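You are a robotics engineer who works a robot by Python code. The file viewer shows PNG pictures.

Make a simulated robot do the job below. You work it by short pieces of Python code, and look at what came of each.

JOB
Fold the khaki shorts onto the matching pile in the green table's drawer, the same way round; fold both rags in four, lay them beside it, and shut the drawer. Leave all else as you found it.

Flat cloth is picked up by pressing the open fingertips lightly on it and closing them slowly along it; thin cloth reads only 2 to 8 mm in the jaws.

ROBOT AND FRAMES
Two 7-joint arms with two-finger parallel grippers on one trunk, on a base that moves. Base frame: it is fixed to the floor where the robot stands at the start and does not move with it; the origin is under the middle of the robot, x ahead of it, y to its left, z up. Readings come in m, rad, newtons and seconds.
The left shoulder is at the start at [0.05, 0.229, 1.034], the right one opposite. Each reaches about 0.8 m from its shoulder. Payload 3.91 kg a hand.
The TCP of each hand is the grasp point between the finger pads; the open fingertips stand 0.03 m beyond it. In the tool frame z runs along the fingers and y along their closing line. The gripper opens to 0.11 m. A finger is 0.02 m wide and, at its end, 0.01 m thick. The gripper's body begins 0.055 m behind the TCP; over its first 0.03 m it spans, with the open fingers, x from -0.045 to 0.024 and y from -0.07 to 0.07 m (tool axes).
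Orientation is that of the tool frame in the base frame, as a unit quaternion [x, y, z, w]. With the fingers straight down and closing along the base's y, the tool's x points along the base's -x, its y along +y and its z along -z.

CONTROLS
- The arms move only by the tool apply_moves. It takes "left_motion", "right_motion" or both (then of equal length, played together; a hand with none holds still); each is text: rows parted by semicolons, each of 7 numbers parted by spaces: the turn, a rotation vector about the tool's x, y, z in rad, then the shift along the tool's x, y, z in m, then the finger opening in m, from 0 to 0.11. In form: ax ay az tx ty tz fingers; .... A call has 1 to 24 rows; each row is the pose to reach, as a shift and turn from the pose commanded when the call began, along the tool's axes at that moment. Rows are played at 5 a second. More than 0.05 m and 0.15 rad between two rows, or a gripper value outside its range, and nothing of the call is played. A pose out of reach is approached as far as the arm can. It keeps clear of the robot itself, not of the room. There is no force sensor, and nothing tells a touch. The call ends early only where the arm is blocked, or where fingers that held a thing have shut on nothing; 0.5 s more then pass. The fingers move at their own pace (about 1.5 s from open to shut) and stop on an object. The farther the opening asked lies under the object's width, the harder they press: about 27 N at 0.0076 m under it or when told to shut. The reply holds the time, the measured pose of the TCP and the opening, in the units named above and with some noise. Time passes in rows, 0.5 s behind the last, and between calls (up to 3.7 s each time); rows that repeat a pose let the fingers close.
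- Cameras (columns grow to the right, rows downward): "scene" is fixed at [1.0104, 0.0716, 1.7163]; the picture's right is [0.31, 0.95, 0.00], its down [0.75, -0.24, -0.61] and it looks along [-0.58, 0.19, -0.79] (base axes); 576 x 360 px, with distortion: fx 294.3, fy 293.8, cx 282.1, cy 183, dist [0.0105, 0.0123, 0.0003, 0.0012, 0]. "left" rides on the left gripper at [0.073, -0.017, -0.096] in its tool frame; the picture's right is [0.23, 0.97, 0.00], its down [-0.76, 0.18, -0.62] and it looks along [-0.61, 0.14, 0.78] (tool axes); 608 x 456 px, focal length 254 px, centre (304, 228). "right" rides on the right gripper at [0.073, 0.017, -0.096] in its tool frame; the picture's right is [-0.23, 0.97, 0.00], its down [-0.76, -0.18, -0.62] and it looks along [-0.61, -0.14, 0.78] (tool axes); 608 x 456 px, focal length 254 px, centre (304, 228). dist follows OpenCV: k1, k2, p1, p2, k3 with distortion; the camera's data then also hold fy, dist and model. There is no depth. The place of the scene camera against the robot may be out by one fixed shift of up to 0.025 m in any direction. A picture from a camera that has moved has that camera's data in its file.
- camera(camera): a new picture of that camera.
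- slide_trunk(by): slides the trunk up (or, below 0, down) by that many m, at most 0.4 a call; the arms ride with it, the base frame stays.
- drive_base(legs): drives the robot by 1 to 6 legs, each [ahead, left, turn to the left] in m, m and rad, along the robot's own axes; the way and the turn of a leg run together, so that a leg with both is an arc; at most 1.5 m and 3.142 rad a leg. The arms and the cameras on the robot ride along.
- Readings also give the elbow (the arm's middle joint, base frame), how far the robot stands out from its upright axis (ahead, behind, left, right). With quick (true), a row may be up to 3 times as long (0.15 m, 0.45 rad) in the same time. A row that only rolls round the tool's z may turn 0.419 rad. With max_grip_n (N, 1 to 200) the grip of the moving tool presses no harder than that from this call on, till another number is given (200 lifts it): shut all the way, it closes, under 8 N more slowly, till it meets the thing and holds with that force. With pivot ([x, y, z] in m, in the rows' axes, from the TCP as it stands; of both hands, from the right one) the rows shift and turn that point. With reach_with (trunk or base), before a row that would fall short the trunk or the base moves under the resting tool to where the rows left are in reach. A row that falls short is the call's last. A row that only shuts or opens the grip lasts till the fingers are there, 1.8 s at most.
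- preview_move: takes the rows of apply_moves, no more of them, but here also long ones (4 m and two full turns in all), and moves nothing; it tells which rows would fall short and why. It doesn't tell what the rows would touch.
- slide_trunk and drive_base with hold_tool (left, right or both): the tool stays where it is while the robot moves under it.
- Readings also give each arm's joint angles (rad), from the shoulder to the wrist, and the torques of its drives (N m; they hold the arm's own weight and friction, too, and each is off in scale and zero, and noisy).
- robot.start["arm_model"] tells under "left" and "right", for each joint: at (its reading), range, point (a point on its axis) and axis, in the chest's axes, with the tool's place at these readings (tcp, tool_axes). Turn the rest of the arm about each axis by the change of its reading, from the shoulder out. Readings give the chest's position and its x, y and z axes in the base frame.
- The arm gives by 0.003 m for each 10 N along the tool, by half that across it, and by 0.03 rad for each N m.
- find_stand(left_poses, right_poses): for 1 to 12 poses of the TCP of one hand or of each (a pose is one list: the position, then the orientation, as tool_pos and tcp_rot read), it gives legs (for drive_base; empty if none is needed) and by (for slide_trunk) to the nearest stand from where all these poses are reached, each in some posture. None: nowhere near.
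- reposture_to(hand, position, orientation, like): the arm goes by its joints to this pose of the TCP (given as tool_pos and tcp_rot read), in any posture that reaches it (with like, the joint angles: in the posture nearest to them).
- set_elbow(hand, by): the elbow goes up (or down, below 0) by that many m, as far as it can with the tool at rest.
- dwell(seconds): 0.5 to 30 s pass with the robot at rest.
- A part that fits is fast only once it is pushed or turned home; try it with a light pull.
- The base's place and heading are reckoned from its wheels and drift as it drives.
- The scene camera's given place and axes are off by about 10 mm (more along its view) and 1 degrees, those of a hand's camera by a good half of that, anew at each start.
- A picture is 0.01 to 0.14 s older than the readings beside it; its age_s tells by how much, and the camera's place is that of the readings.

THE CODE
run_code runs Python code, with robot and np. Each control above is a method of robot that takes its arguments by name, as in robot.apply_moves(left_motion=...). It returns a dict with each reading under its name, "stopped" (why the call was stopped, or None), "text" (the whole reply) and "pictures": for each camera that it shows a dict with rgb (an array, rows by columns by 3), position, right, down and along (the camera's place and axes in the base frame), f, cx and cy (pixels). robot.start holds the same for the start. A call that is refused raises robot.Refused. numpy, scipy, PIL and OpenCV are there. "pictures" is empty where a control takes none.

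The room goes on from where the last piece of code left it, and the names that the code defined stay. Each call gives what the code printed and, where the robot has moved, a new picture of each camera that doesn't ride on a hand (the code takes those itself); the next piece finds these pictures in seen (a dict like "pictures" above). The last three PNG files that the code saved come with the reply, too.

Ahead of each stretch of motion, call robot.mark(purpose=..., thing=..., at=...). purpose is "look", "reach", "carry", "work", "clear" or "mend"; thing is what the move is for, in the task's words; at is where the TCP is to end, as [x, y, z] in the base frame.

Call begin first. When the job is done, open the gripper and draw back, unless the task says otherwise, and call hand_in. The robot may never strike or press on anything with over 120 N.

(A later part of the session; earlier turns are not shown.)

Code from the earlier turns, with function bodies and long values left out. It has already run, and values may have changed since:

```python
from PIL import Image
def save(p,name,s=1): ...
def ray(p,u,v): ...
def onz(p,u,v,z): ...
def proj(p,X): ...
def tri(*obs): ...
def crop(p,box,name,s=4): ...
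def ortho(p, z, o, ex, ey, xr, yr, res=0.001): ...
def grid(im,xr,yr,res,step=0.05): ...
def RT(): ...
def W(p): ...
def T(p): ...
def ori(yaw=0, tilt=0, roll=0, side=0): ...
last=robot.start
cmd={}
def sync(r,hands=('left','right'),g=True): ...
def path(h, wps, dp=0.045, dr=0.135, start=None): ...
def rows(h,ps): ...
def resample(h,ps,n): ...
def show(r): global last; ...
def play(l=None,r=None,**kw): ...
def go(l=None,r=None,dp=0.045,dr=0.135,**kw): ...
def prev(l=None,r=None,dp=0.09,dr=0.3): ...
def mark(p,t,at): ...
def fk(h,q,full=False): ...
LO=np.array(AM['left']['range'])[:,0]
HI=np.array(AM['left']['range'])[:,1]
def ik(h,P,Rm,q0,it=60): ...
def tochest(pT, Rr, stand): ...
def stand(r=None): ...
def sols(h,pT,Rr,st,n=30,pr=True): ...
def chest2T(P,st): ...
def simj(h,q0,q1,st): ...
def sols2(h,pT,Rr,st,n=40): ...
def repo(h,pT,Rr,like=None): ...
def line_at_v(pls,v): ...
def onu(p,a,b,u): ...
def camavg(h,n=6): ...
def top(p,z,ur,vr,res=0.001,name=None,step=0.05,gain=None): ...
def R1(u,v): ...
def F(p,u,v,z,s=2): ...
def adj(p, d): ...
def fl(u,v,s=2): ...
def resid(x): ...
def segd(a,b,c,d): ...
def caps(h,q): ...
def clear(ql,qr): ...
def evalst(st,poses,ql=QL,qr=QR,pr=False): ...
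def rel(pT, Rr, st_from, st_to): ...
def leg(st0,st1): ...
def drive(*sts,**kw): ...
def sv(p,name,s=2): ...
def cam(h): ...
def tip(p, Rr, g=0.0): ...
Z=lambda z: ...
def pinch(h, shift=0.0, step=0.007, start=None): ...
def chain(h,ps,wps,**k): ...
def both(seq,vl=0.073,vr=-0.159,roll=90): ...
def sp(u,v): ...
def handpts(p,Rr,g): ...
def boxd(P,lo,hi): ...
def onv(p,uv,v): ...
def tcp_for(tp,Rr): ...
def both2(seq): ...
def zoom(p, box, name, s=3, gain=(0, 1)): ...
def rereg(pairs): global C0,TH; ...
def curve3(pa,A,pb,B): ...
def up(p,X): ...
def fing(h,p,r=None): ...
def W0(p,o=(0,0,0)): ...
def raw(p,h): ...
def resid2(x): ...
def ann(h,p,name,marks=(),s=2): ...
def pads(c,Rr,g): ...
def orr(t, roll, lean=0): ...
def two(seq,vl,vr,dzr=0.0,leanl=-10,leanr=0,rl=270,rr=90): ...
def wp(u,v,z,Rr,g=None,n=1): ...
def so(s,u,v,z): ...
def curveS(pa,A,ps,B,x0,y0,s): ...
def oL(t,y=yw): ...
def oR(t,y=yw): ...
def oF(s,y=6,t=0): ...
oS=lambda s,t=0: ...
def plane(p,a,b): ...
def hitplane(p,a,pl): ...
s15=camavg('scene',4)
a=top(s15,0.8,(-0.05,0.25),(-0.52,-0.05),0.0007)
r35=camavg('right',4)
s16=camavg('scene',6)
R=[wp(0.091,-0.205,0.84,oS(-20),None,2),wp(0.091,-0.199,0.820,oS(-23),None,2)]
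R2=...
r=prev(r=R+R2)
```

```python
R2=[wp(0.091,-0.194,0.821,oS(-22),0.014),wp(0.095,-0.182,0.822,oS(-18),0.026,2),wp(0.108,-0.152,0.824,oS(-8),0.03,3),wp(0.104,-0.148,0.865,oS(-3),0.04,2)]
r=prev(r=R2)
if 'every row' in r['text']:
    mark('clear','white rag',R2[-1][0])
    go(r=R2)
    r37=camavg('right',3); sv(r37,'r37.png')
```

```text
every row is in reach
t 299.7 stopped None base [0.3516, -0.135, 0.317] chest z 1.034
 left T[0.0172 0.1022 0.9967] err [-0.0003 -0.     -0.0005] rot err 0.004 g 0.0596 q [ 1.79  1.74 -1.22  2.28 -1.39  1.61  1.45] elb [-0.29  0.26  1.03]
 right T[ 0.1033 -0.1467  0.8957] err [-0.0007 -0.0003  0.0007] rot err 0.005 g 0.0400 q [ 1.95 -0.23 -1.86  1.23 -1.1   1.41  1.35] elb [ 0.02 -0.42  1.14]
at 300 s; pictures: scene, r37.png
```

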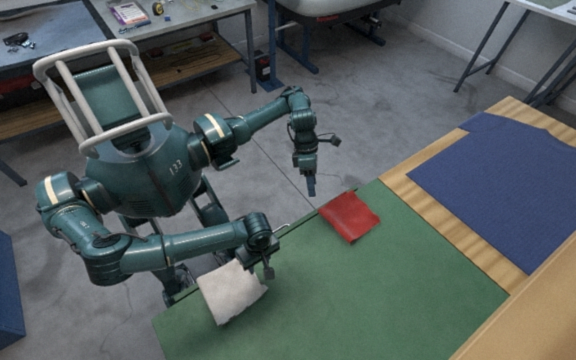

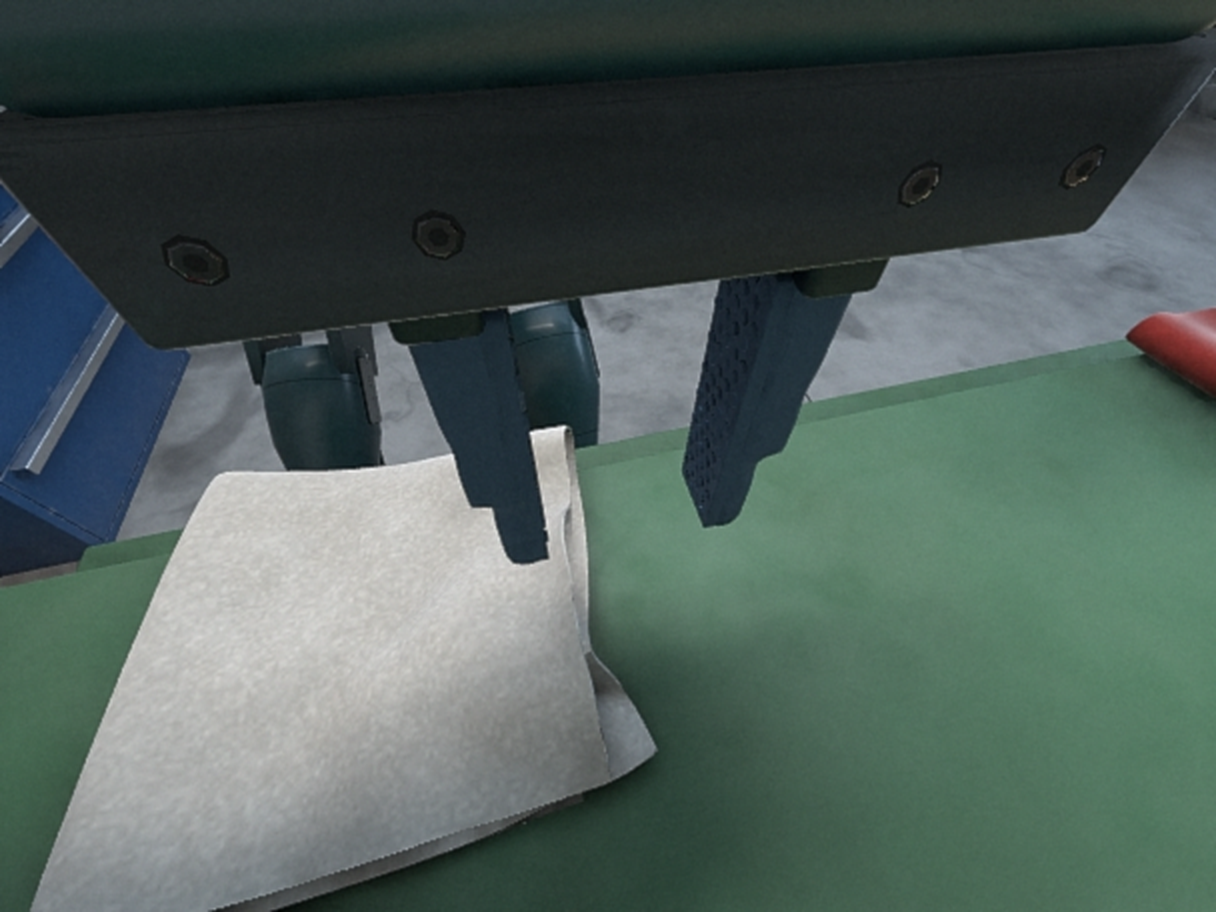

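```python
top(r37,0.802,(-0.02,0.2),(-0.36,-0.12),0.0003,'t.png',0.02,gain=(20,1.3))
def sim(h,wps,st,q,start,pr=3):
    out=[]
    for i,(p,Rr,g) in enumerate(path(h,wps,start=start)):
        q,e=ik(h,*tochest(T(p),Rr,st),q,60);out.append((T(p),q,e))
    return out
for su in (-0.64,-0.67,-0.70):
    st=(su,-0.05,0.0,1.034);s0=stand();d=np.array([st[0]-s0[0],st[1]-s0[1],0])
    RH=ori(-38,82,90)
    Lw=[((-0.16,0.09,0.76),ori(-35,72,90),0.06),((-0.10,0.035,0.70),RH,0.05),((-0.041,-0.008,0.697),RH,0.05),((-0.33,-0.008,0.697),RH,0),((-0.365,0.02,0.70),RH,0.05),((-0.36,0.15,0.795),ori(-50,75,90),0.06),((-0.29,0.19,0.87),ori(-20,55,90),0.07),wp(-0.02,0.225,0.82,ori(0,42,90))]
    o=sim('left',Lw,st,np.array(last['left_joint angles']),(W(T(cmd['left'][0])+d),cmd['left'][1],0.06))
    qr=np.array([2.08,0.47,-1.62,2.1,-1.26,1.51,0.04])
    print(su,'err',max(x[2] for x in o).round(4),'margin',min(np.minimum(x[1]-LO,HI-x[1]).min() for x in o).round(2),'torso',min(clear(x[1],qr)[1] for x in o).round(3))
    if su==-0.67:
        for x in o[::3]: print(x[0].round(3),x[1].round(2))
```

```text
-0.64 err 0.0519 margin 0.02 torso 0.024
-0.67 err 0.0277 margin 0.02 torso 0.042
[-0.326  0.304  0.971] [ 1.74  1.73 -1.31  2.34 -1.46  1.41  1.52]
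[-0.263  0.224  0.892] [ 1.55  1.58 -1.58  2.39 -1.9   0.82  1.84]
[-0.201  0.144  0.813] [ 1.14  1.25 -1.57  2.2  -2.84  0.47  2.58]
[-0.14   0.072  0.74 ] [ 0.37  0.72 -0.8   1.79 -2.84  0.25  2.04]
[-0.071  0.013  0.698] [ 0.55  0.43 -0.93  1.31 -2.83 -0.05  1.96]
[-0.124 -0.008  0.697] [ 0.34  0.4  -0.78  1.51 -2.84  0.06  1.79]
[-0.247 -0.008  0.697] [-0.11  0.39 -0.59  1.89 -2.84  0.14  1.52]
[-0.365  0.02   0.7  ] [-0.54  0.49 -0.5   2.14 -2.83  0.01  1.37]
[-0.361  0.118  0.771] [-0.65  1.1  -0.21  2.37 -2.56 -0.03  1.62]
[-0.332  0.166  0.825] [-0.81  1.12  0.28  2.49 -2.27  0.32  1.66]
[-0.29  0.19  0.87] [-0.08  0.67  0.16  2.49 -2.35  1.32  1.74]
[-0.165  0.208  0.856] [ 0.35  0.6  -0.16  2.16 -2.58  1.47  1.89]
[-0.04   0.225  0.842] [ 0.73  0.44 -0.33  1.58 -2.72  1.44  1.87]
-0.7 err 0.005 margin 0.02 torso 0.059
at 300 s; pictures: t.png
```

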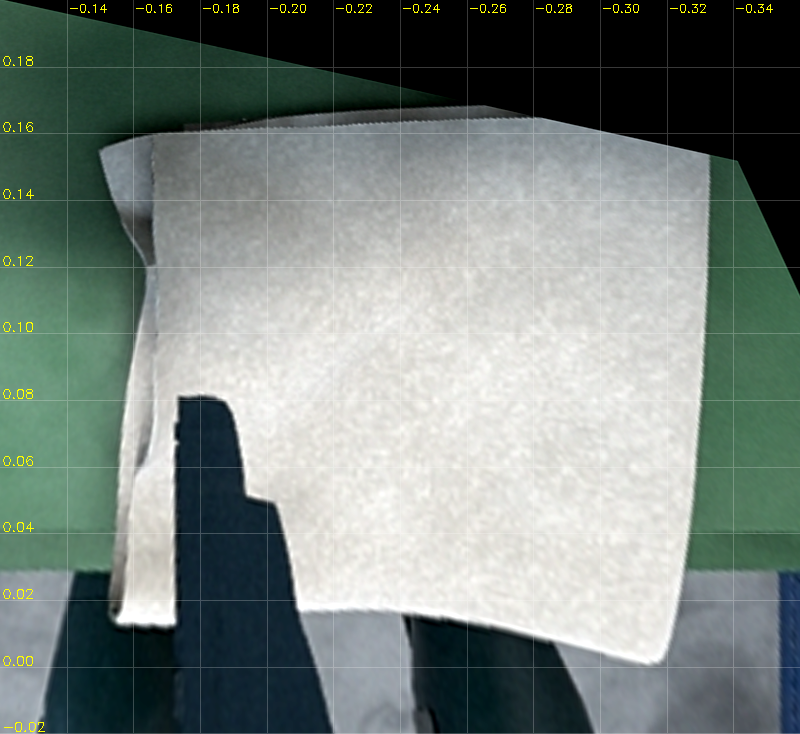

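```python
R=[((0.12,-0.22,0.94),ori(0,8,165),0.05),((0.19,-0.47,0.96),ori(0,38,90),0.075)]
r=prev(r=R)
if 'every row' in r['text']:
    mark('clear','white rag',R[-1][0])
    go(r=R)
    mark('reach','drawer',(-0.041,-0.008,0.697))
    drive((-0.69,-0.05,0))
    l38=camavg('left',4); r38=camavg('right',4); sv(l38,'l38.png'); sv(r38,'r38.png')
    s17=camavg('scene',6); top(s17,0.8,(-0.15,0.3),(-0.5,0.48),0.0008,'s17.png')
```

```text
every row is in reach
t 303.2 stopped None base [0.3516, -0.135, 0.317] chest z 1.034
 left T[0.0172 0.1021 0.9969] err [-0.0003 -0.0001 -0.0003] rot err 0.002 g 0.0596 q [ 1.79  1.74 -1.22  2.28 -1.39  1.61  1.45] elb [-0.29  0.26  1.03]
 right T[ 0.1901 -0.4706  0.9599] err [ 0.0001 -0.0006 -0.0001] rot err 0.004 g 0.0762 q [ 2.22  0.83 -2.07  2.09 -1.85  1.13 -0.25] elb [-0.07 -0.73  1.16]
t 306.1 stopped None base [-0.0823, -0.0477, 0.327] chest z 1.034
 left T[-0.3693  0.3266  0.9968] err [0. 0. 0.] rot err 0.000 g 0.0596 q [ 1.79  1.74 -1.22  2.28 -1.39  1.61  1.45] elb [-0.68  0.48  1.03]
 right T[-0.1909 -0.2437  0.9601] err [0. 0. 0.] rot err 0.000 g 0.0762 q [ 2.22  0.83 -2.07  2.09 -1.85  1.14 -0.25] elb [-0.45 -0.5   1.16]
stand [-0.691 -0.06   0.442  1.034]
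at 306 s; pictures: scene, l38.png, r38.png, s17.png
```

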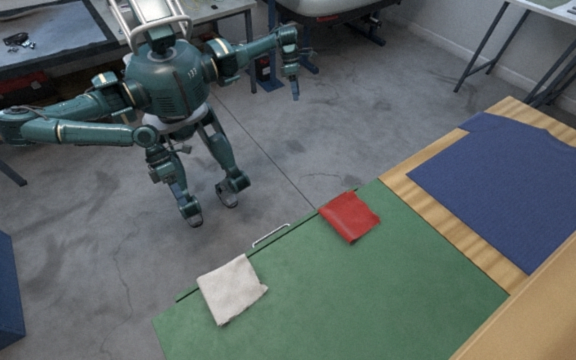

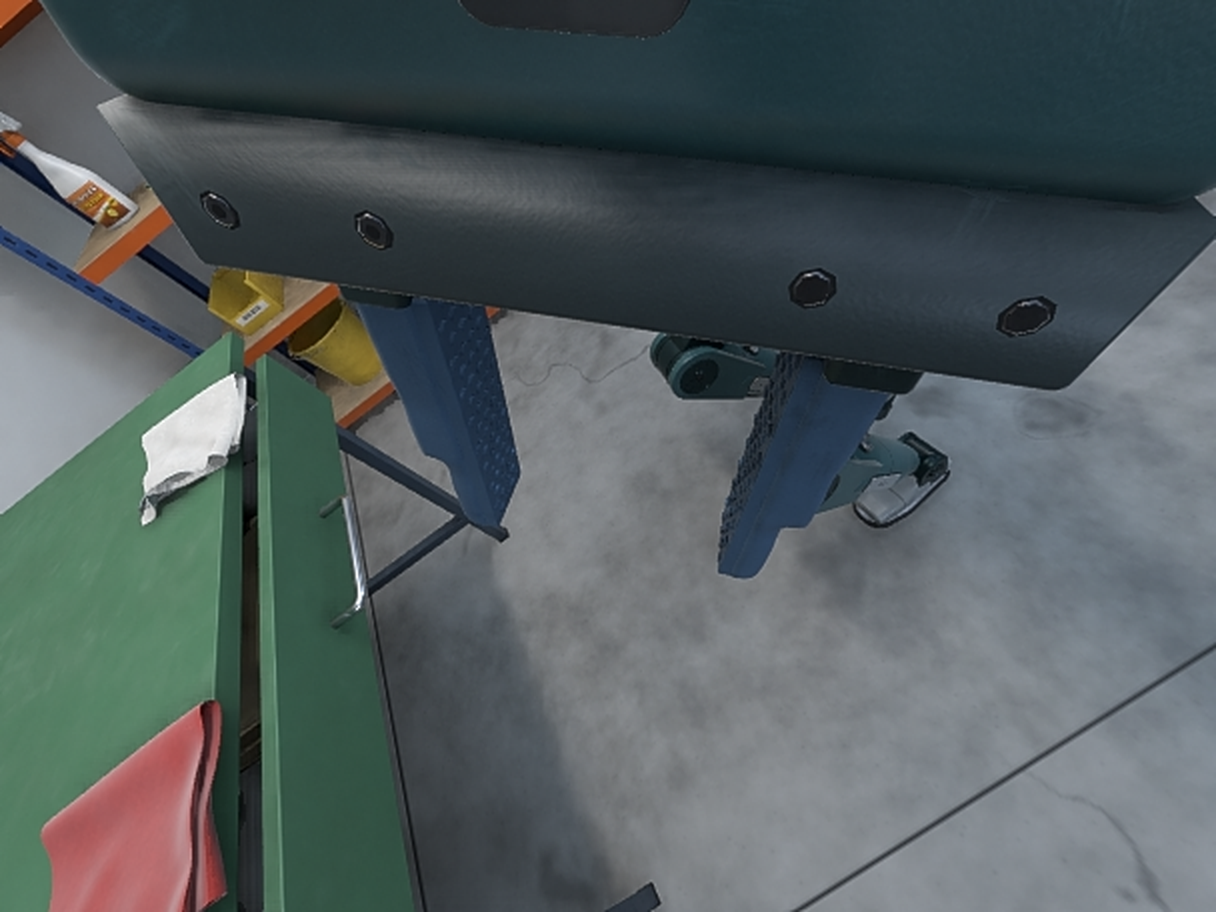

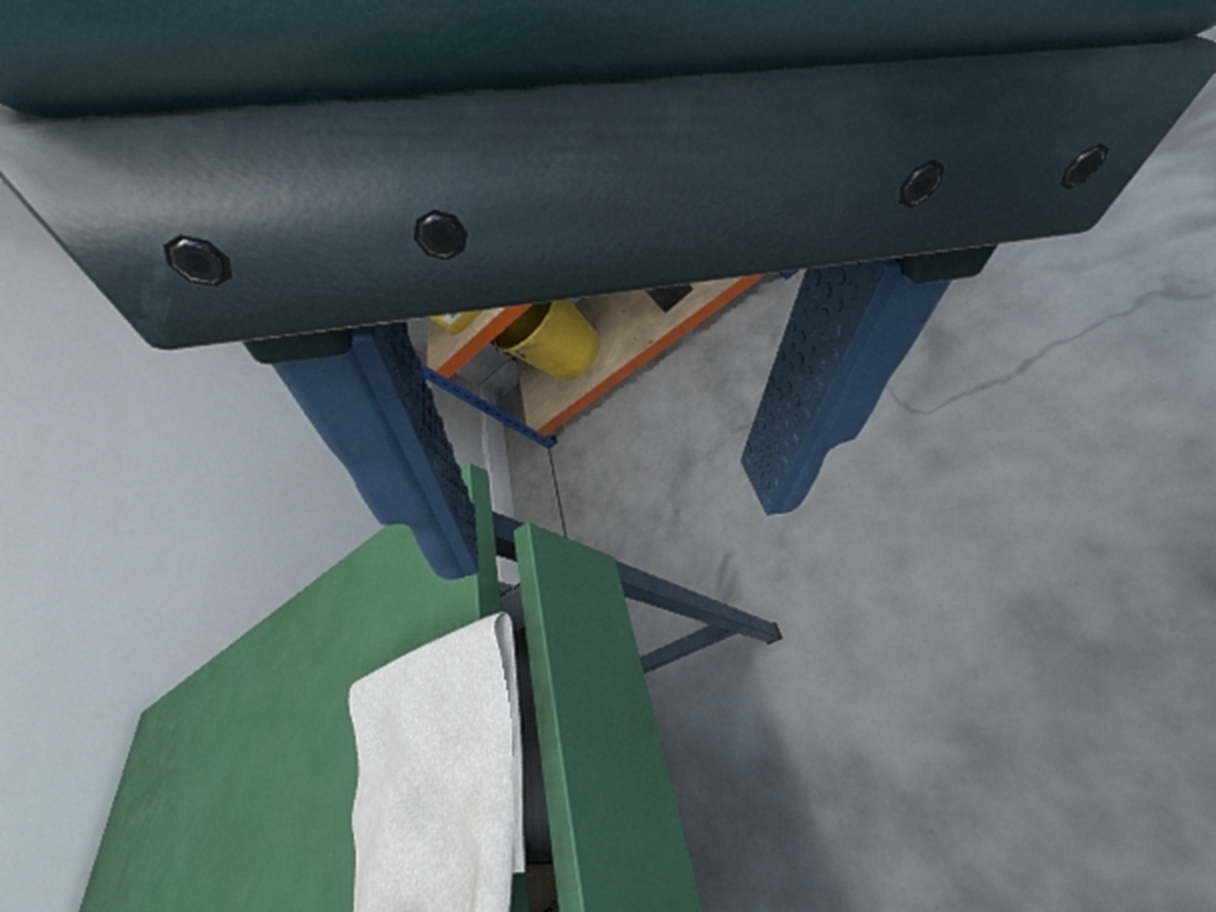

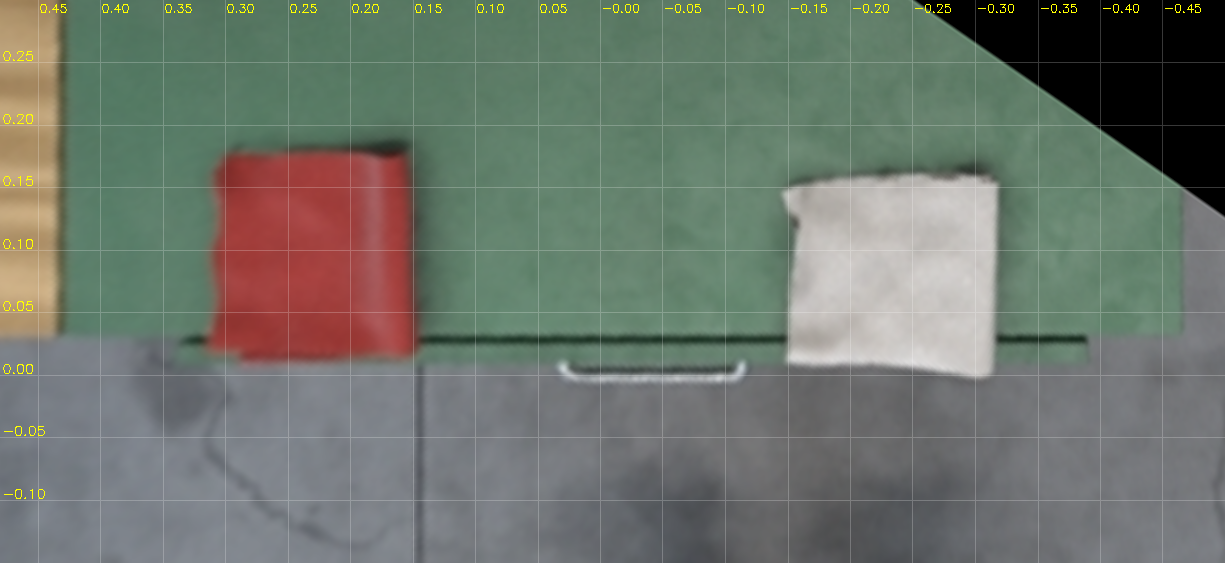

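```python
P=[F(l38,232,333,0.797),F(l38,222,480,0.797),F(l38,216,690,0.797),F(r38,471,464,0.797),F(r38,478,610,0.797),F(r38,141,714,0.797)]
print(np.round(P,4))
print('handle',F(l38,345,500,0.697),F(l38,361,605,0.697))
print('front top',F(l38,269,356,0.765),F(l38,281,905,0.765),F(r38,528,524,0.765),F(r38,577,905,0.765))
print(T(tri((l38,*fl(232,333)),(r38,*fl(471,464)))[0]))
```

```text
[[ 0.0201 -0.4358  0.797 ]
 [ 0.0291 -0.1226  0.797 ]
 [ 0.0268  0.1314  0.797 ]
 [ 0.038  -0.4604  0.797 ]
 [ 0.04   -0.3259  0.797 ]
 [ 0.7227 -0.4534  0.797 ]]
handle [-0.0421 -0.0887  0.697 ] [-0.04    0.0649  0.697 ]
front top [-0.0118 -0.3735  0.765 ] [0.0037 0.2967 0.765 ] [ 0.0098 -0.394   0.765 ] [ 0.0116 -0.152   0.765 ]
[ 0.0381 -0.4653  0.7898]
at 306 s; pictures: none, as the robot has not moved
```

```python
RH=ori(-38,82,90)
LA=[((-0.20,0.14,0.80),ori(-32,65,95),0.055),((-0.115,0.045,0.705),RH,0.05)]
LB=[((-0.041,-0.008,0.697),RH,0.05),((-0.33,-0.008,0.697),RH,0.05),((-0.37,0.03,0.705),RH,0.05),((-0.365,0.15,0.795),ori(-50,75,90),0.06),((-0.30,0.18,0.865),ori(-25,58,90),0.07),wp(-0.03,0.225,0.83,ori(0,42,90))]
r=prev(l=LA+LB,dp=0.12,dr=0.4)
if 'every row' in r['text']:
    go(l=LA)
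    l39=camavg('left',4); ann('left',l39,'l39.png',[(-0.043,v,0.697) for v in (-0.097,-0.05,-0.008,0.03,0.064)])
```

```text
left hand would fall short: row 14 (row 14: joint 4 at its end (1 is at the shoulder); short by 0.024 m and 0.122 rad; another posture of the arm reaches the last pose; with reach_with the robot looks for a place from which the rows are in reach)
at 306 s; pictures: scene
```

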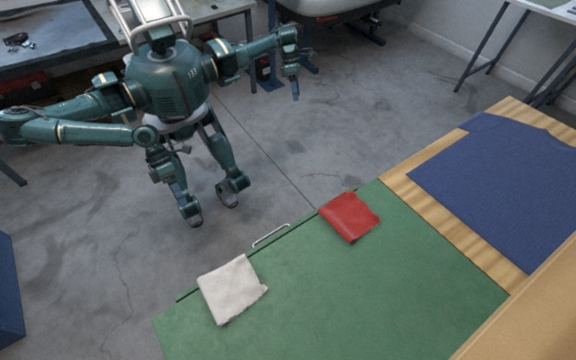

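```python
LB=[((-0.041,-0.008,0.697),RH,0.05),((-0.33,-0.008,0.697),RH,0.05),((-0.368,0.025,0.702),RH,0.05),((-0.355,0.12,0.79),ori(-48,76,90),0.06),((-0.29,0.16,0.855),ori(-45,70,90),0.07),((-0.17,0.21,0.87),ori(-20,52,90),0.07),wp(-0.03,0.225,0.83,ori(0,42,90))]
r=prev(l=LA+LB,dp=0.12,dr=0.4)
if 'every row' in r['text']:
    go(l=LA)
    l39=camavg('left',4); ann('left',l39,'l39.png',[(-0.043,v,0.697) for v in (-0.097,-0.05,-0.008,0.03,0.064)])
```

```text
every row is in reach
t 309.4 stopped None base [-0.0828, -0.0476, 0.327] chest z 1.034
 left T[-0.1154  0.045   0.7047] err [-0.0004  0.     -0.0003] rot err 0.004 g 0.0496 q [ 0.48  0.56 -0.91  1.44 -2.8  -0.05  1.96] elb [-0.51  0.32  0.8 ]
 right T[-0.1912 -0.2435  0.96  ] err [-0.0003  0.0002 -0.0001] rot err 0.000 g 0.0762 q [ 2.22  0.83 -2.07  2.09 -1.85  1.14 -0.25] elb [-0.45 -0.5   1.16]
at 309 s; pictures: scene, l39.png
```

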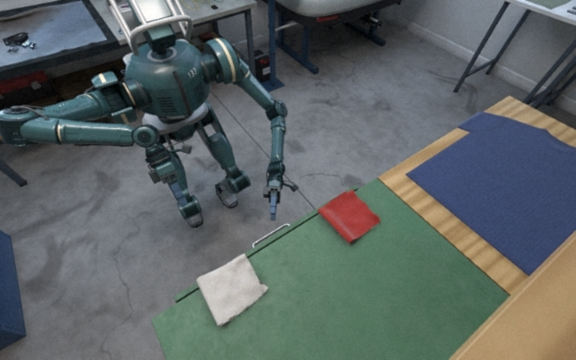

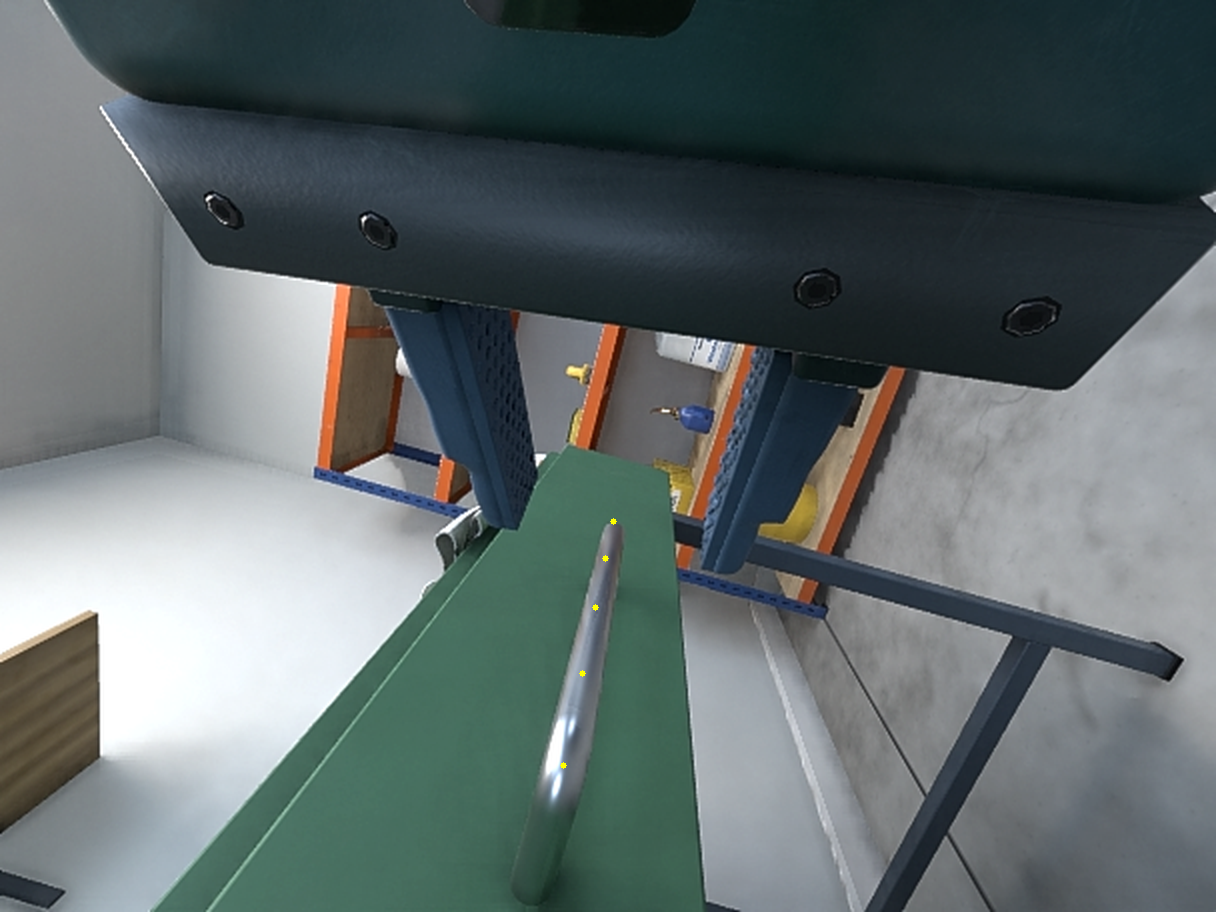

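```python
print(T(tri((l38,*fl(345,500)),(l39,*fl(615,527)))[0]),T(tri((l38,*fl(361,605)),(l39,*fl(560,765)))[0]))
mark('reach','drawer',(-0.040,-0.008,0.697))
r=go(l=[((-0.040,-0.008,0.697),RH,0.05,3),(None,None,0.0)])
l40=camavg('left',2); sv(l40,'l40.png')
if 0.004<r['left_gripper_width']<0.02:
    mark('work','drawer',(-0.33,-0.008,0.697))
    go(l=[((-0.055,-0.008,0.697),RH,0.0,1),((-0.315,-0.008,0.697),RH,0.0,8),((-0.332,-0.008,0.697),RH,0.0,1)])
    r41=camavg('right',4); sv(r41,'r41.png')
    s18=camavg('scene',6); top(s18,0.68,(-0.4,0.1),(-0.45,0.42),0.0008,'s18.png')
```

```text
[-0.0416 -0.0906  0.6954] [-0.0415  0.0645  0.6977]
t 311.3 stopped None base [-0.0827, -0.0476, 0.327] chest z 1.034
 left T[-0.0405 -0.0085  0.6968] err [-0.0005 -0.0005 -0.0002] rot err 0.017 g 0.0133 q [ 0.78  0.34 -1.17  1.   -2.49 -0.2   1.81] elb [-0.43  0.26  0.83]
 right T[-0.1912 -0.2434  0.9599] err [-0.0002  0.0003 -0.0002] rot err 0.000 g 0.0762 q [ 2.22  0.83 -2.07  2.09 -1.85  1.14 -0.25] elb [-0.45 -0.5   1.16]
t 313.8 stopped None base [-0.0828, -0.0476, 0.327] chest z 1.035
 left T[-0.3257 -0.008   0.6992] err [0.0063 0.     0.0022] rot err 0.029 g 0.0129 q [-0.34  0.37 -0.51  2.02 -2.46  0.11  1.04] elb [-0.73  0.27  0.75]
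 right T[-0.1904 -0.2433  0.9594] err [ 0.0005  0.0003 -0.0007] rot err 0.000 g 0.0762 q [ 2.22  0.83 -2.07  2.09 -1.85  1.13 -0.25] elb [-0.45 -0.5   1.16]
at 314 s; pictures: scene, l40.png, r41.png, s18.png
```

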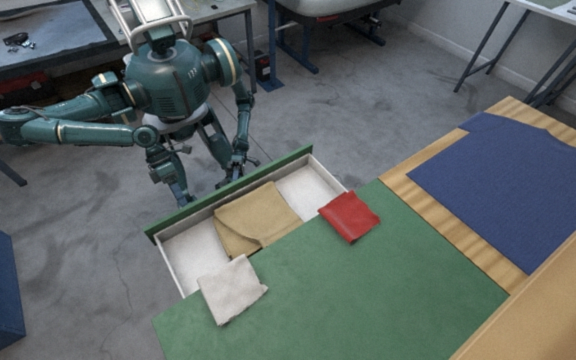

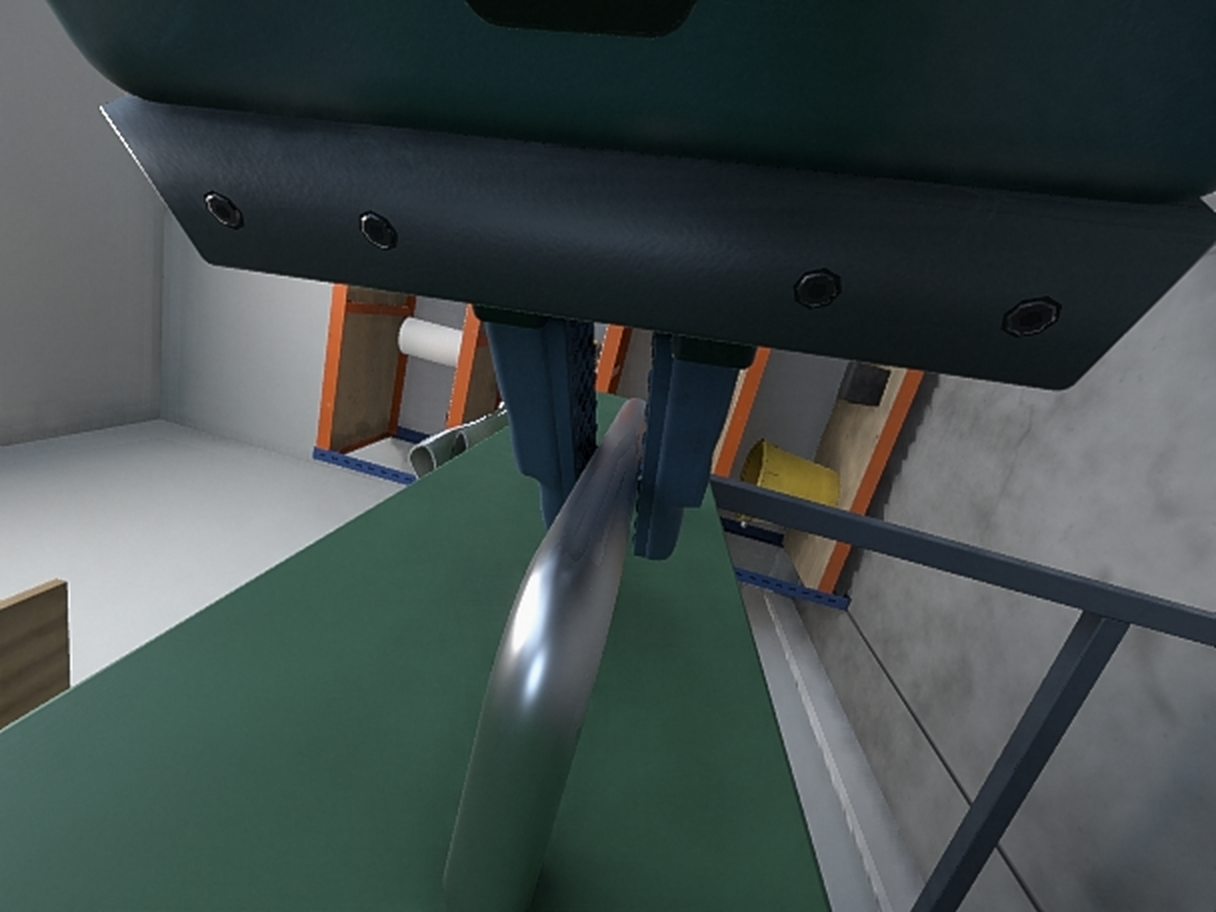

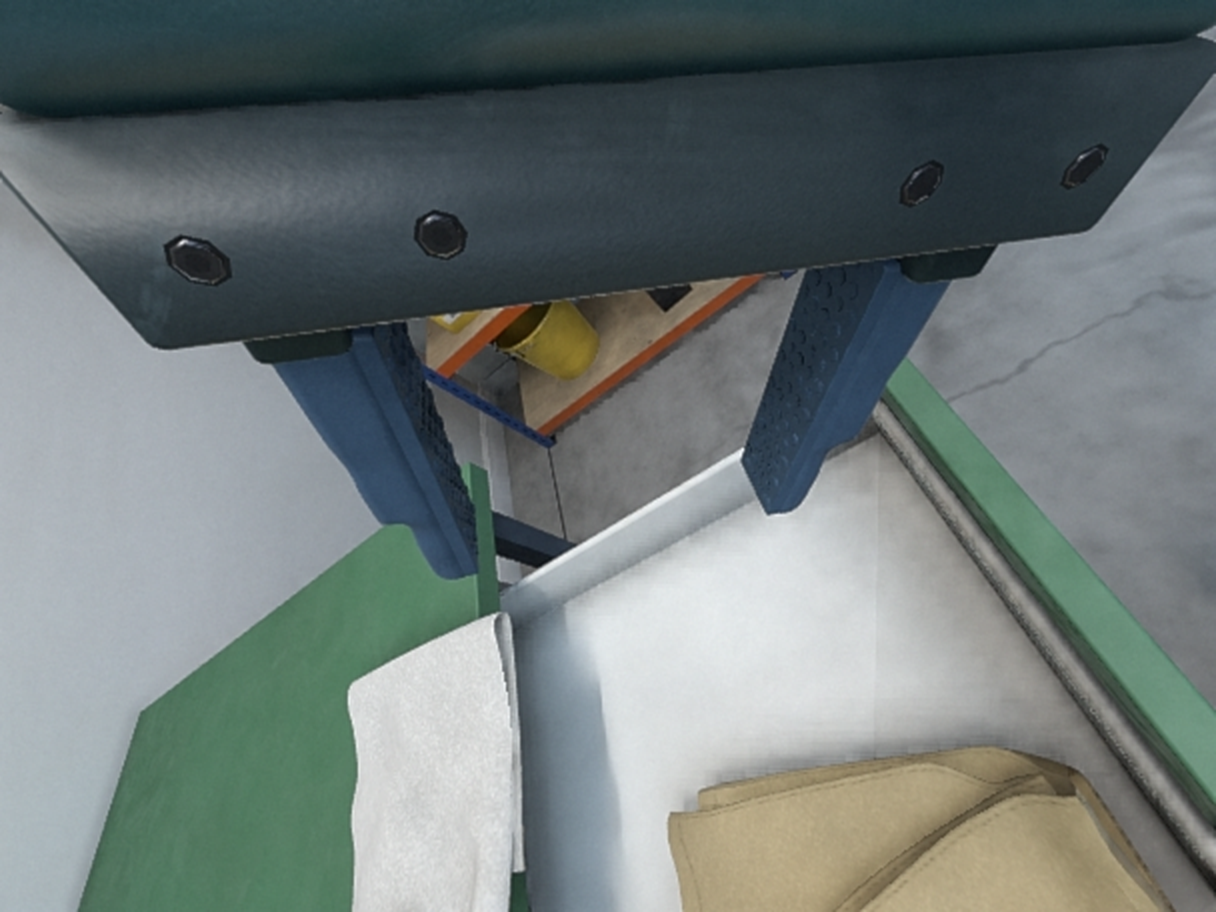

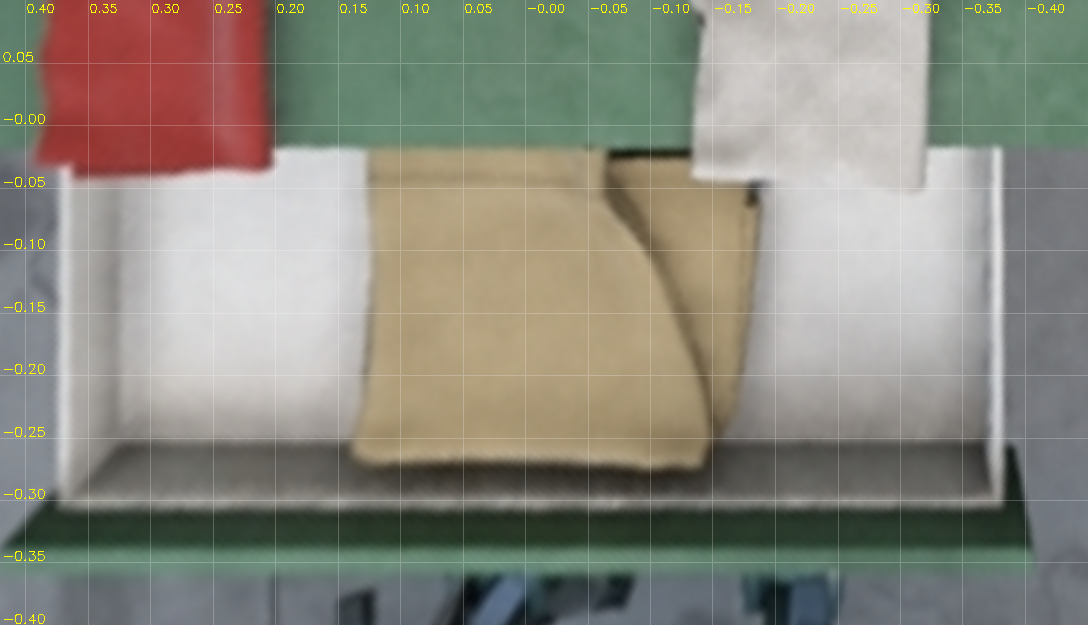

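```python
RS=ori(0,42,90)
def boxd(P,lo,hi): return np.linalg.norm(np.maximum(np.maximum(np.array(lo)-P,P-np.array(hi)),0),axis=1).min()
def drawer_boxes(d):
    f=0.054-d
    return {'front':((f,-0.39,0.63),(f+0.02,0.36,0.765)),'inner':((f+0.02,-0.375,0.65),(f+0.031,0.345,0.723)),'rw':((f+0.02,-0.375,0.65),(0.3,-0.365,0.723)),'lw':((f+0.02,0.333,0.65),(0.3,0.345,0.723)),'table':((0.029,-0.47,0.767),(0.72,0.44,0.797)),'pile':((f+0.045,-0.19,0.66),(f+0.325,0.125,0.735)),'floor':((f,-0.37,0.64),(0.3,0.34,0.668))}
def chk(ps,d=0.341):
    B=drawer_boxes(d);print({k:round(min(boxd(handpts(*x),*b) for x in ps),3) for k,b in B.items()})
vRed,vWh=0.226,-0.238
Lp=path('left',[((-0.327,-0.008,0.698),RH,0.03,1),((-0.329,-0.006,0.698),RH,0.05,2),((-0.370,0.027,0.703),RH,0.05,2),((-0.357,0.12,0.795),ori(-48,76,90),0.06),((-0.295,0.16,0.86),ori(-45,70,90),0.07),((-0.17,0.21,0.875),ori(-20,52,90),0.075),wp(-0.02,vRed,0.815,RS,0.08)])
Rp=path('right',[(None,None,None,len(Lp)-8),wp(-0.02,vWh,0.815,RS,0.08,8)])
print(len(Lp),len(Rp));chk(Lp[4:]);chk(Rp)
r=robot.preview_move(left_motion=rows('left',Lp),right_motion=rows('right',Rp));print(r['text'])
```

```text
19 19
{'front': np.float64(0.025), 'inner': np.float64(0.068), 'rw': np.float64(0.372), 'lw': np.float64(0.113), 'table': np.float64(0.049), 'pile': np.float64(0.079), 'floor': np.float64(0.057)}
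{'front': np.float64(0.141), 'inner': np.float64(0.165), 'rw': np.float64(0.131), 'lw': np.float64(0.498), 'table': np.float64(0.049), 'pile': np.float64(0.06), 'floor': np.float64(0.114)}
every row is in reach
at 314 s; pictures: scene
```

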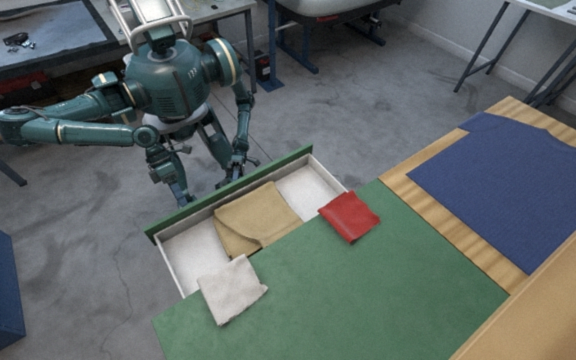

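```python
mark('reach','rags',tcp_for((0.04,vRed,0.813),RS))
play(Lp,Rp)
l42=camavg('left',5); r42=camavg('right',5); sv(l42,'l42.png'); sv(r42,'r42.png')
```

```text
t 318.4 stopped None base [-0.0827, -0.0476, 0.327] chest z 1.033
 left T[-0.0405  0.2249  0.8372] err [-0.0005 -0.0011 -0.0001] rot err 0.008 g 0.0807 q [ 0.88  0.58 -0.59  1.46 -2.55  1.29  1.99] elb [-0.43  0.33  0.88]
 right T[-0.0398 -0.2382  0.8371] err [ 0.0003 -0.0002 -0.0002] rot err 0.004 g 0.0792 q [ 1.82  0.54 -2.13  1.48 -2.07  0.78 -0.29] elb [-0.37 -0.43  1.09]
at 318 s; pictures: scene, l42.png, r42.png
```

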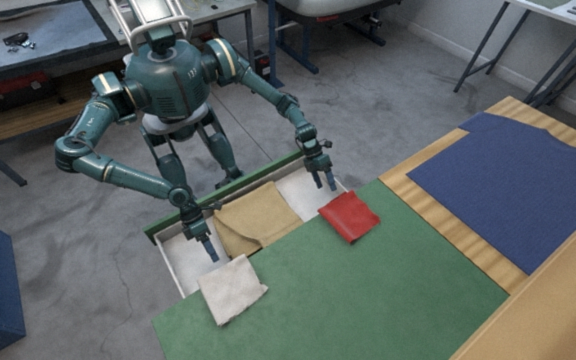

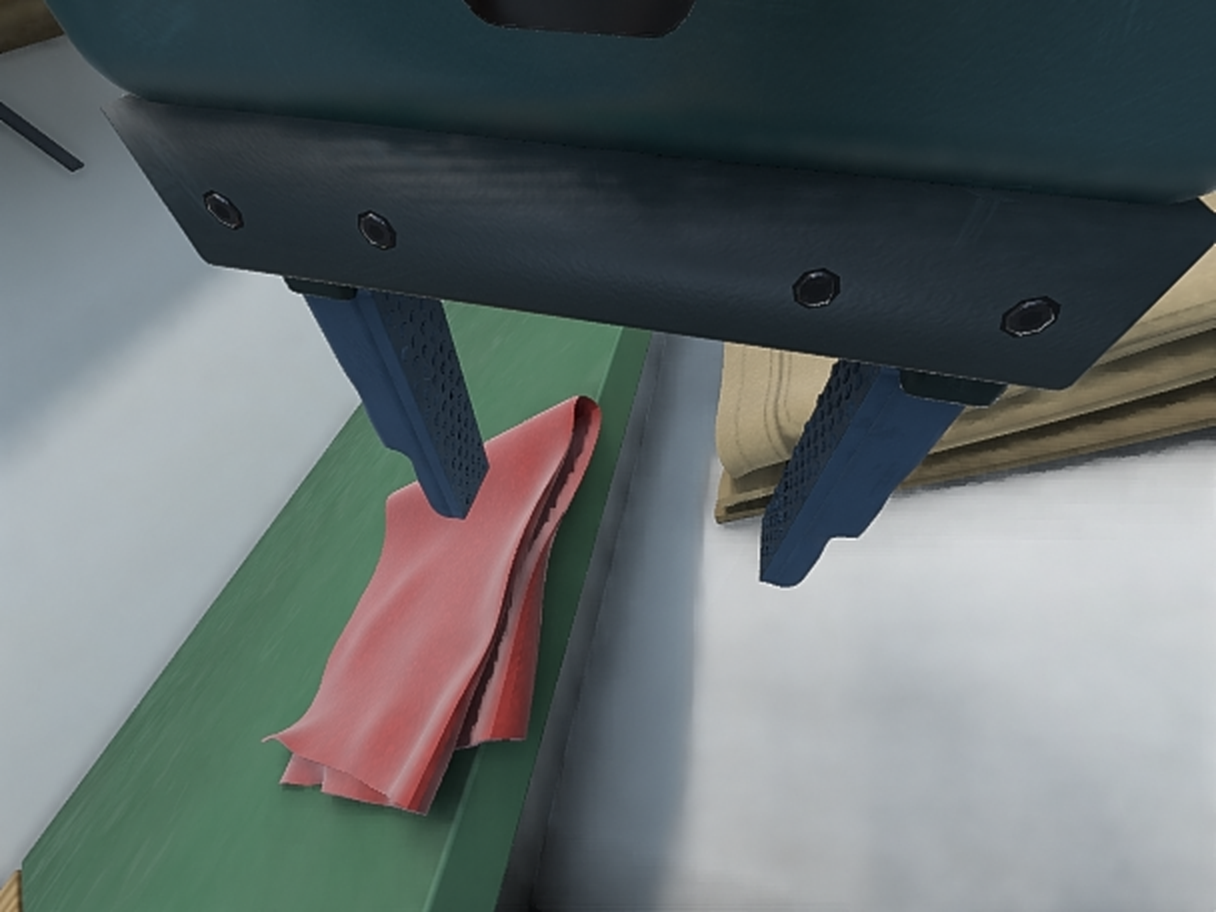

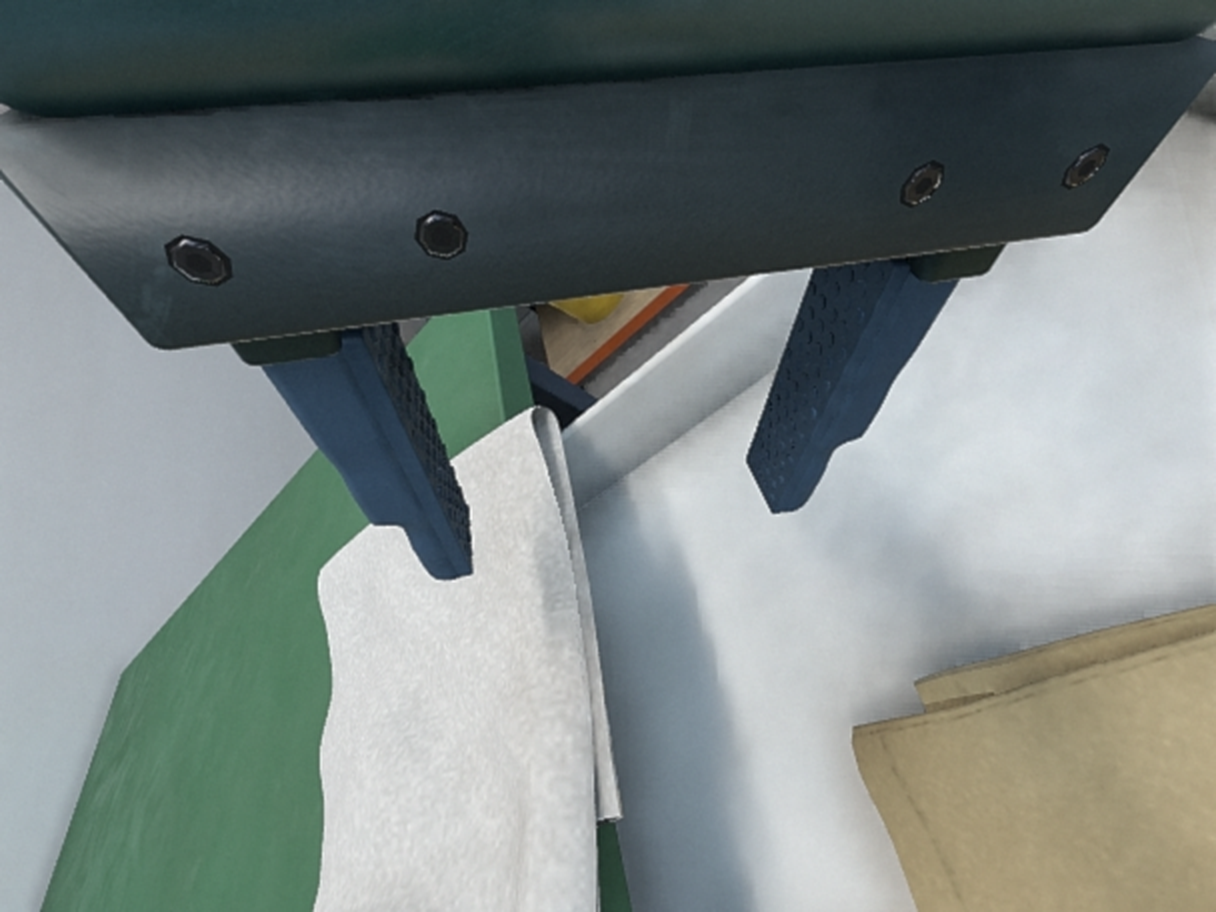

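```python
print('L edge',np.round([F(l42,*a,0.797) for a in [(622,330),(600,392),(468,760),(425,905)]],4))
print('red lower',np.round([F(l42,*a,0.799) for a in [(602,410),(570,510),(545,580),(540,640),(527,735)]],4))
print('red upper',np.round([F(l42,*a,0.808) for a in [(575,420),(515,580),(490,650),(430,808)]],4))
print('R edge',np.round([F(r42,*a,0.797) for a in [(490,312),(503,415),(598,830)]],4))
print('wh lower',np.round([F(r42,*a,0.800) for a in [(558,420),(575,500),(600,660),(621,815)]],4))
print('wh upper',np.round([F(r42,*a,0.808) for a in [(535,420),(565,540),(585,680),(597,850)]],4))
# drawer floor and walls
pl=plane(r41,(545,610),(755,500))
print('floor/wall R',np.round([hitplane(r42,a,pl) for a in [(580,505),(770,377)]],4),np.round([F(r42,*a,0.668) for a in [(580,505),(770,377)]],4))
print('pile R',np.round([F(r42,*a,0.69) for a in [(918,683),(1210,607),(855,728)]],4), T(tri((r41,*fl(700,790)),(r42,*fl(918,683)))[0]),T(tri((r41,*fl(670,813)),(r42,*fl(855,728)))[0]))
print('pile L',np.round([F(l42,*a,0.668) for a in [(720,523),(910,490),(1210,440)]],4))
zoom(l42,(400,380,640,830),'a.png',2,(0,1.3)); zoom(r42,(480,380,680,900),'b.png',2,(60,1.4))
```

```text
L edge [[0.0281 0.0816 0.797 ]
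 [0.0298 0.1289 0.797 ]
 [0.036  0.286  0.797 ]
 [0.0334 0.3189 0.797 ]]
red lower [[0.0212 0.1469 0.799 ]
 [0.0218 0.2006 0.799 ]
 [0.0235 0.2297 0.799 ]
 [0.0164 0.2514 0.799 ]
 [0.0097 0.2783 0.799 ]]
red upper [[0.0255 0.1588 0.808 ]
 [0.0278 0.2335 0.808 ]
 [0.0278 0.2575 0.808 ]
 [0.0296 0.2995 0.808 ]]
R edge [[ 0.0387 -0.409   0.797 ]
 [ 0.0393 -0.3306  0.797 ]
 [ 0.0252 -0.171   0.797 ]]
wh lower [[ 0.0066 -0.3002  0.8   ]
 [ 0.007  -0.2623  0.8   ]
 [ 0.0107 -0.2088  0.8   ]
 [ 0.0142 -0.1724  0.8   ]]
wh upper [[ 0.0113 -0.2996  0.808 ]
 [ 0.0081 -0.2448  0.808 ]
 [ 0.0107 -0.2029  0.808 ]
 [ 0.0166 -0.167   0.808 ]]
floor/wall R [[ 0.1144 -0.3734  0.6564]
 [-0.0496 -0.3769  0.6468]] [[ 0.1056 -0.3642  0.668 ]
 [-0.0522 -0.3604  0.668 ]]
pile R [[-0.0434 -0.1886  0.69  ]
 [-0.1249 -0.1822  0.69  ]
 [-0.015  -0.1817  0.69  ]] [-0.0448 -0.1881  0.6984] [-0.0161 -0.1814  0.6936]
pile L [[ 0.0427  0.1222  0.668 ]
 [-0.0653  0.1285  0.668 ]
 [-0.1639  0.1351  0.668 ]]
at 318 s; pictures: a.png, b.png
```

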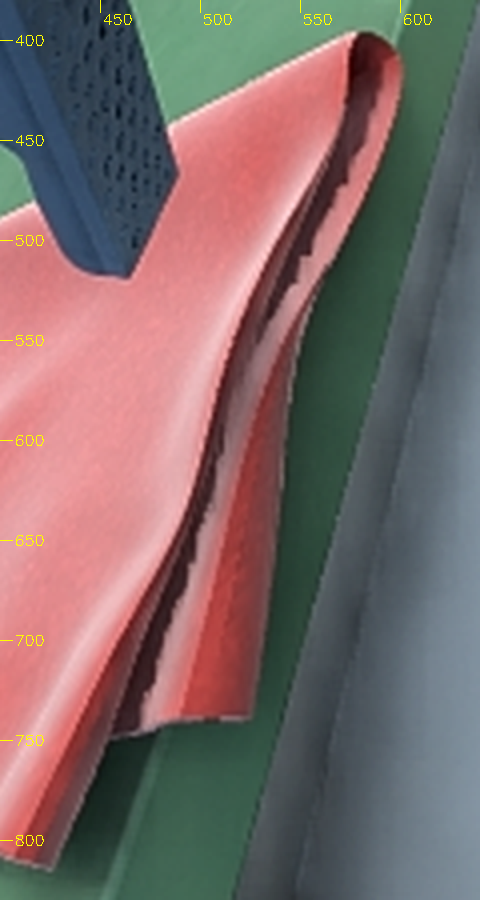

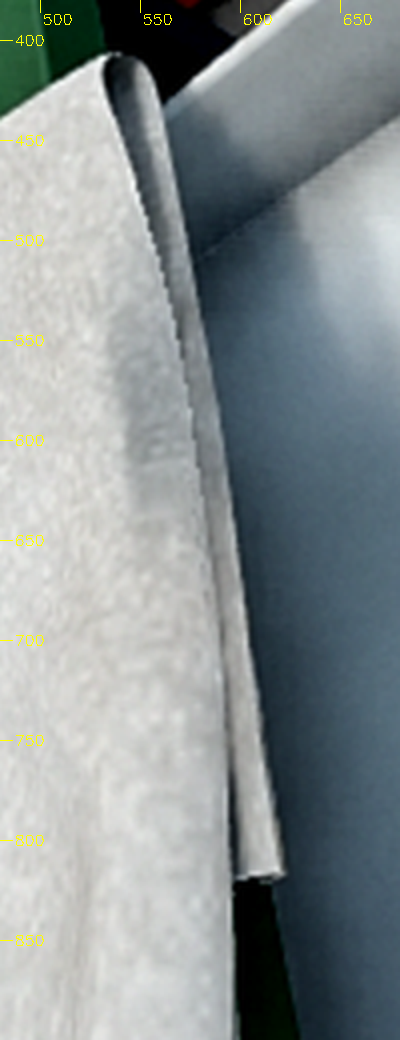

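```python
x=proj(s18,W((-0.255,-0.355,0.68)))[0];X,e=tri((r41,*fl(880,432)),(s18,*x));print('floor corner',T(X),e)
nS=np.array([np.cos(np.radians(42)),0,np.sin(np.radians(42))])
def up_wp(u,v,z,g,n=1,gg=None): return wp(*(np.array([u,v,z])-nS*g/2),RS,g if gg is None else gg,n)
Lp=path('left',[up_wp(0.053,vRed,0.836,0.06,2),up_wp(0.053,vRed,0.812,0.06,1),up_wp(0.053,vRed,0.8025,0.06,2),up_wp(0.039,vRed,0.8025,0.056,2)])
Rp=path('right',[up_wp(0.038,vWh,0.836,0.06,2),up_wp(0.038,vWh,0.818,0.06,1),up_wp(0.038,vWh,0.809,0.06,2),up_wp(0.038,vWh,0.807,0.056,2)])
print(len(Lp),len(Rp))
mark('reach','rags',Lp and T(Lp[-1][0]))
play(Lp,Rp)
l43=camavg('left',3); r43=camavg('right',3); sv(l43,'l43.png'); sv(r43,'r43.png')
```

```text
floor corner [-0.2501 -0.3548  0.6884] [0.0006298373641970692, 0.0006298373641970512]
7 7
t 320.3 stopped None base [-0.0827, -0.0476, 0.327] chest z 1.033
 left T[-0.0024  0.2261  0.8057] err [-0.0005  0.0001 -0.0004] rot err 0.005 g 0.0562 q [ 0.92  0.49 -0.62  1.22 -2.58  1.15  1.92] elb [-0.41  0.31  0.88]
 right T[-0.0026 -0.2377  0.8109] err [0.0002 0.0003 0.0003] rot err 0.004 g 0.0570 q [ 1.72  0.45 -2.11  1.25 -2.01  0.71 -0.4 ] elb [-0.35 -0.41  1.06]
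at 320 s; pictures: scene, l43.png, r43.png
```

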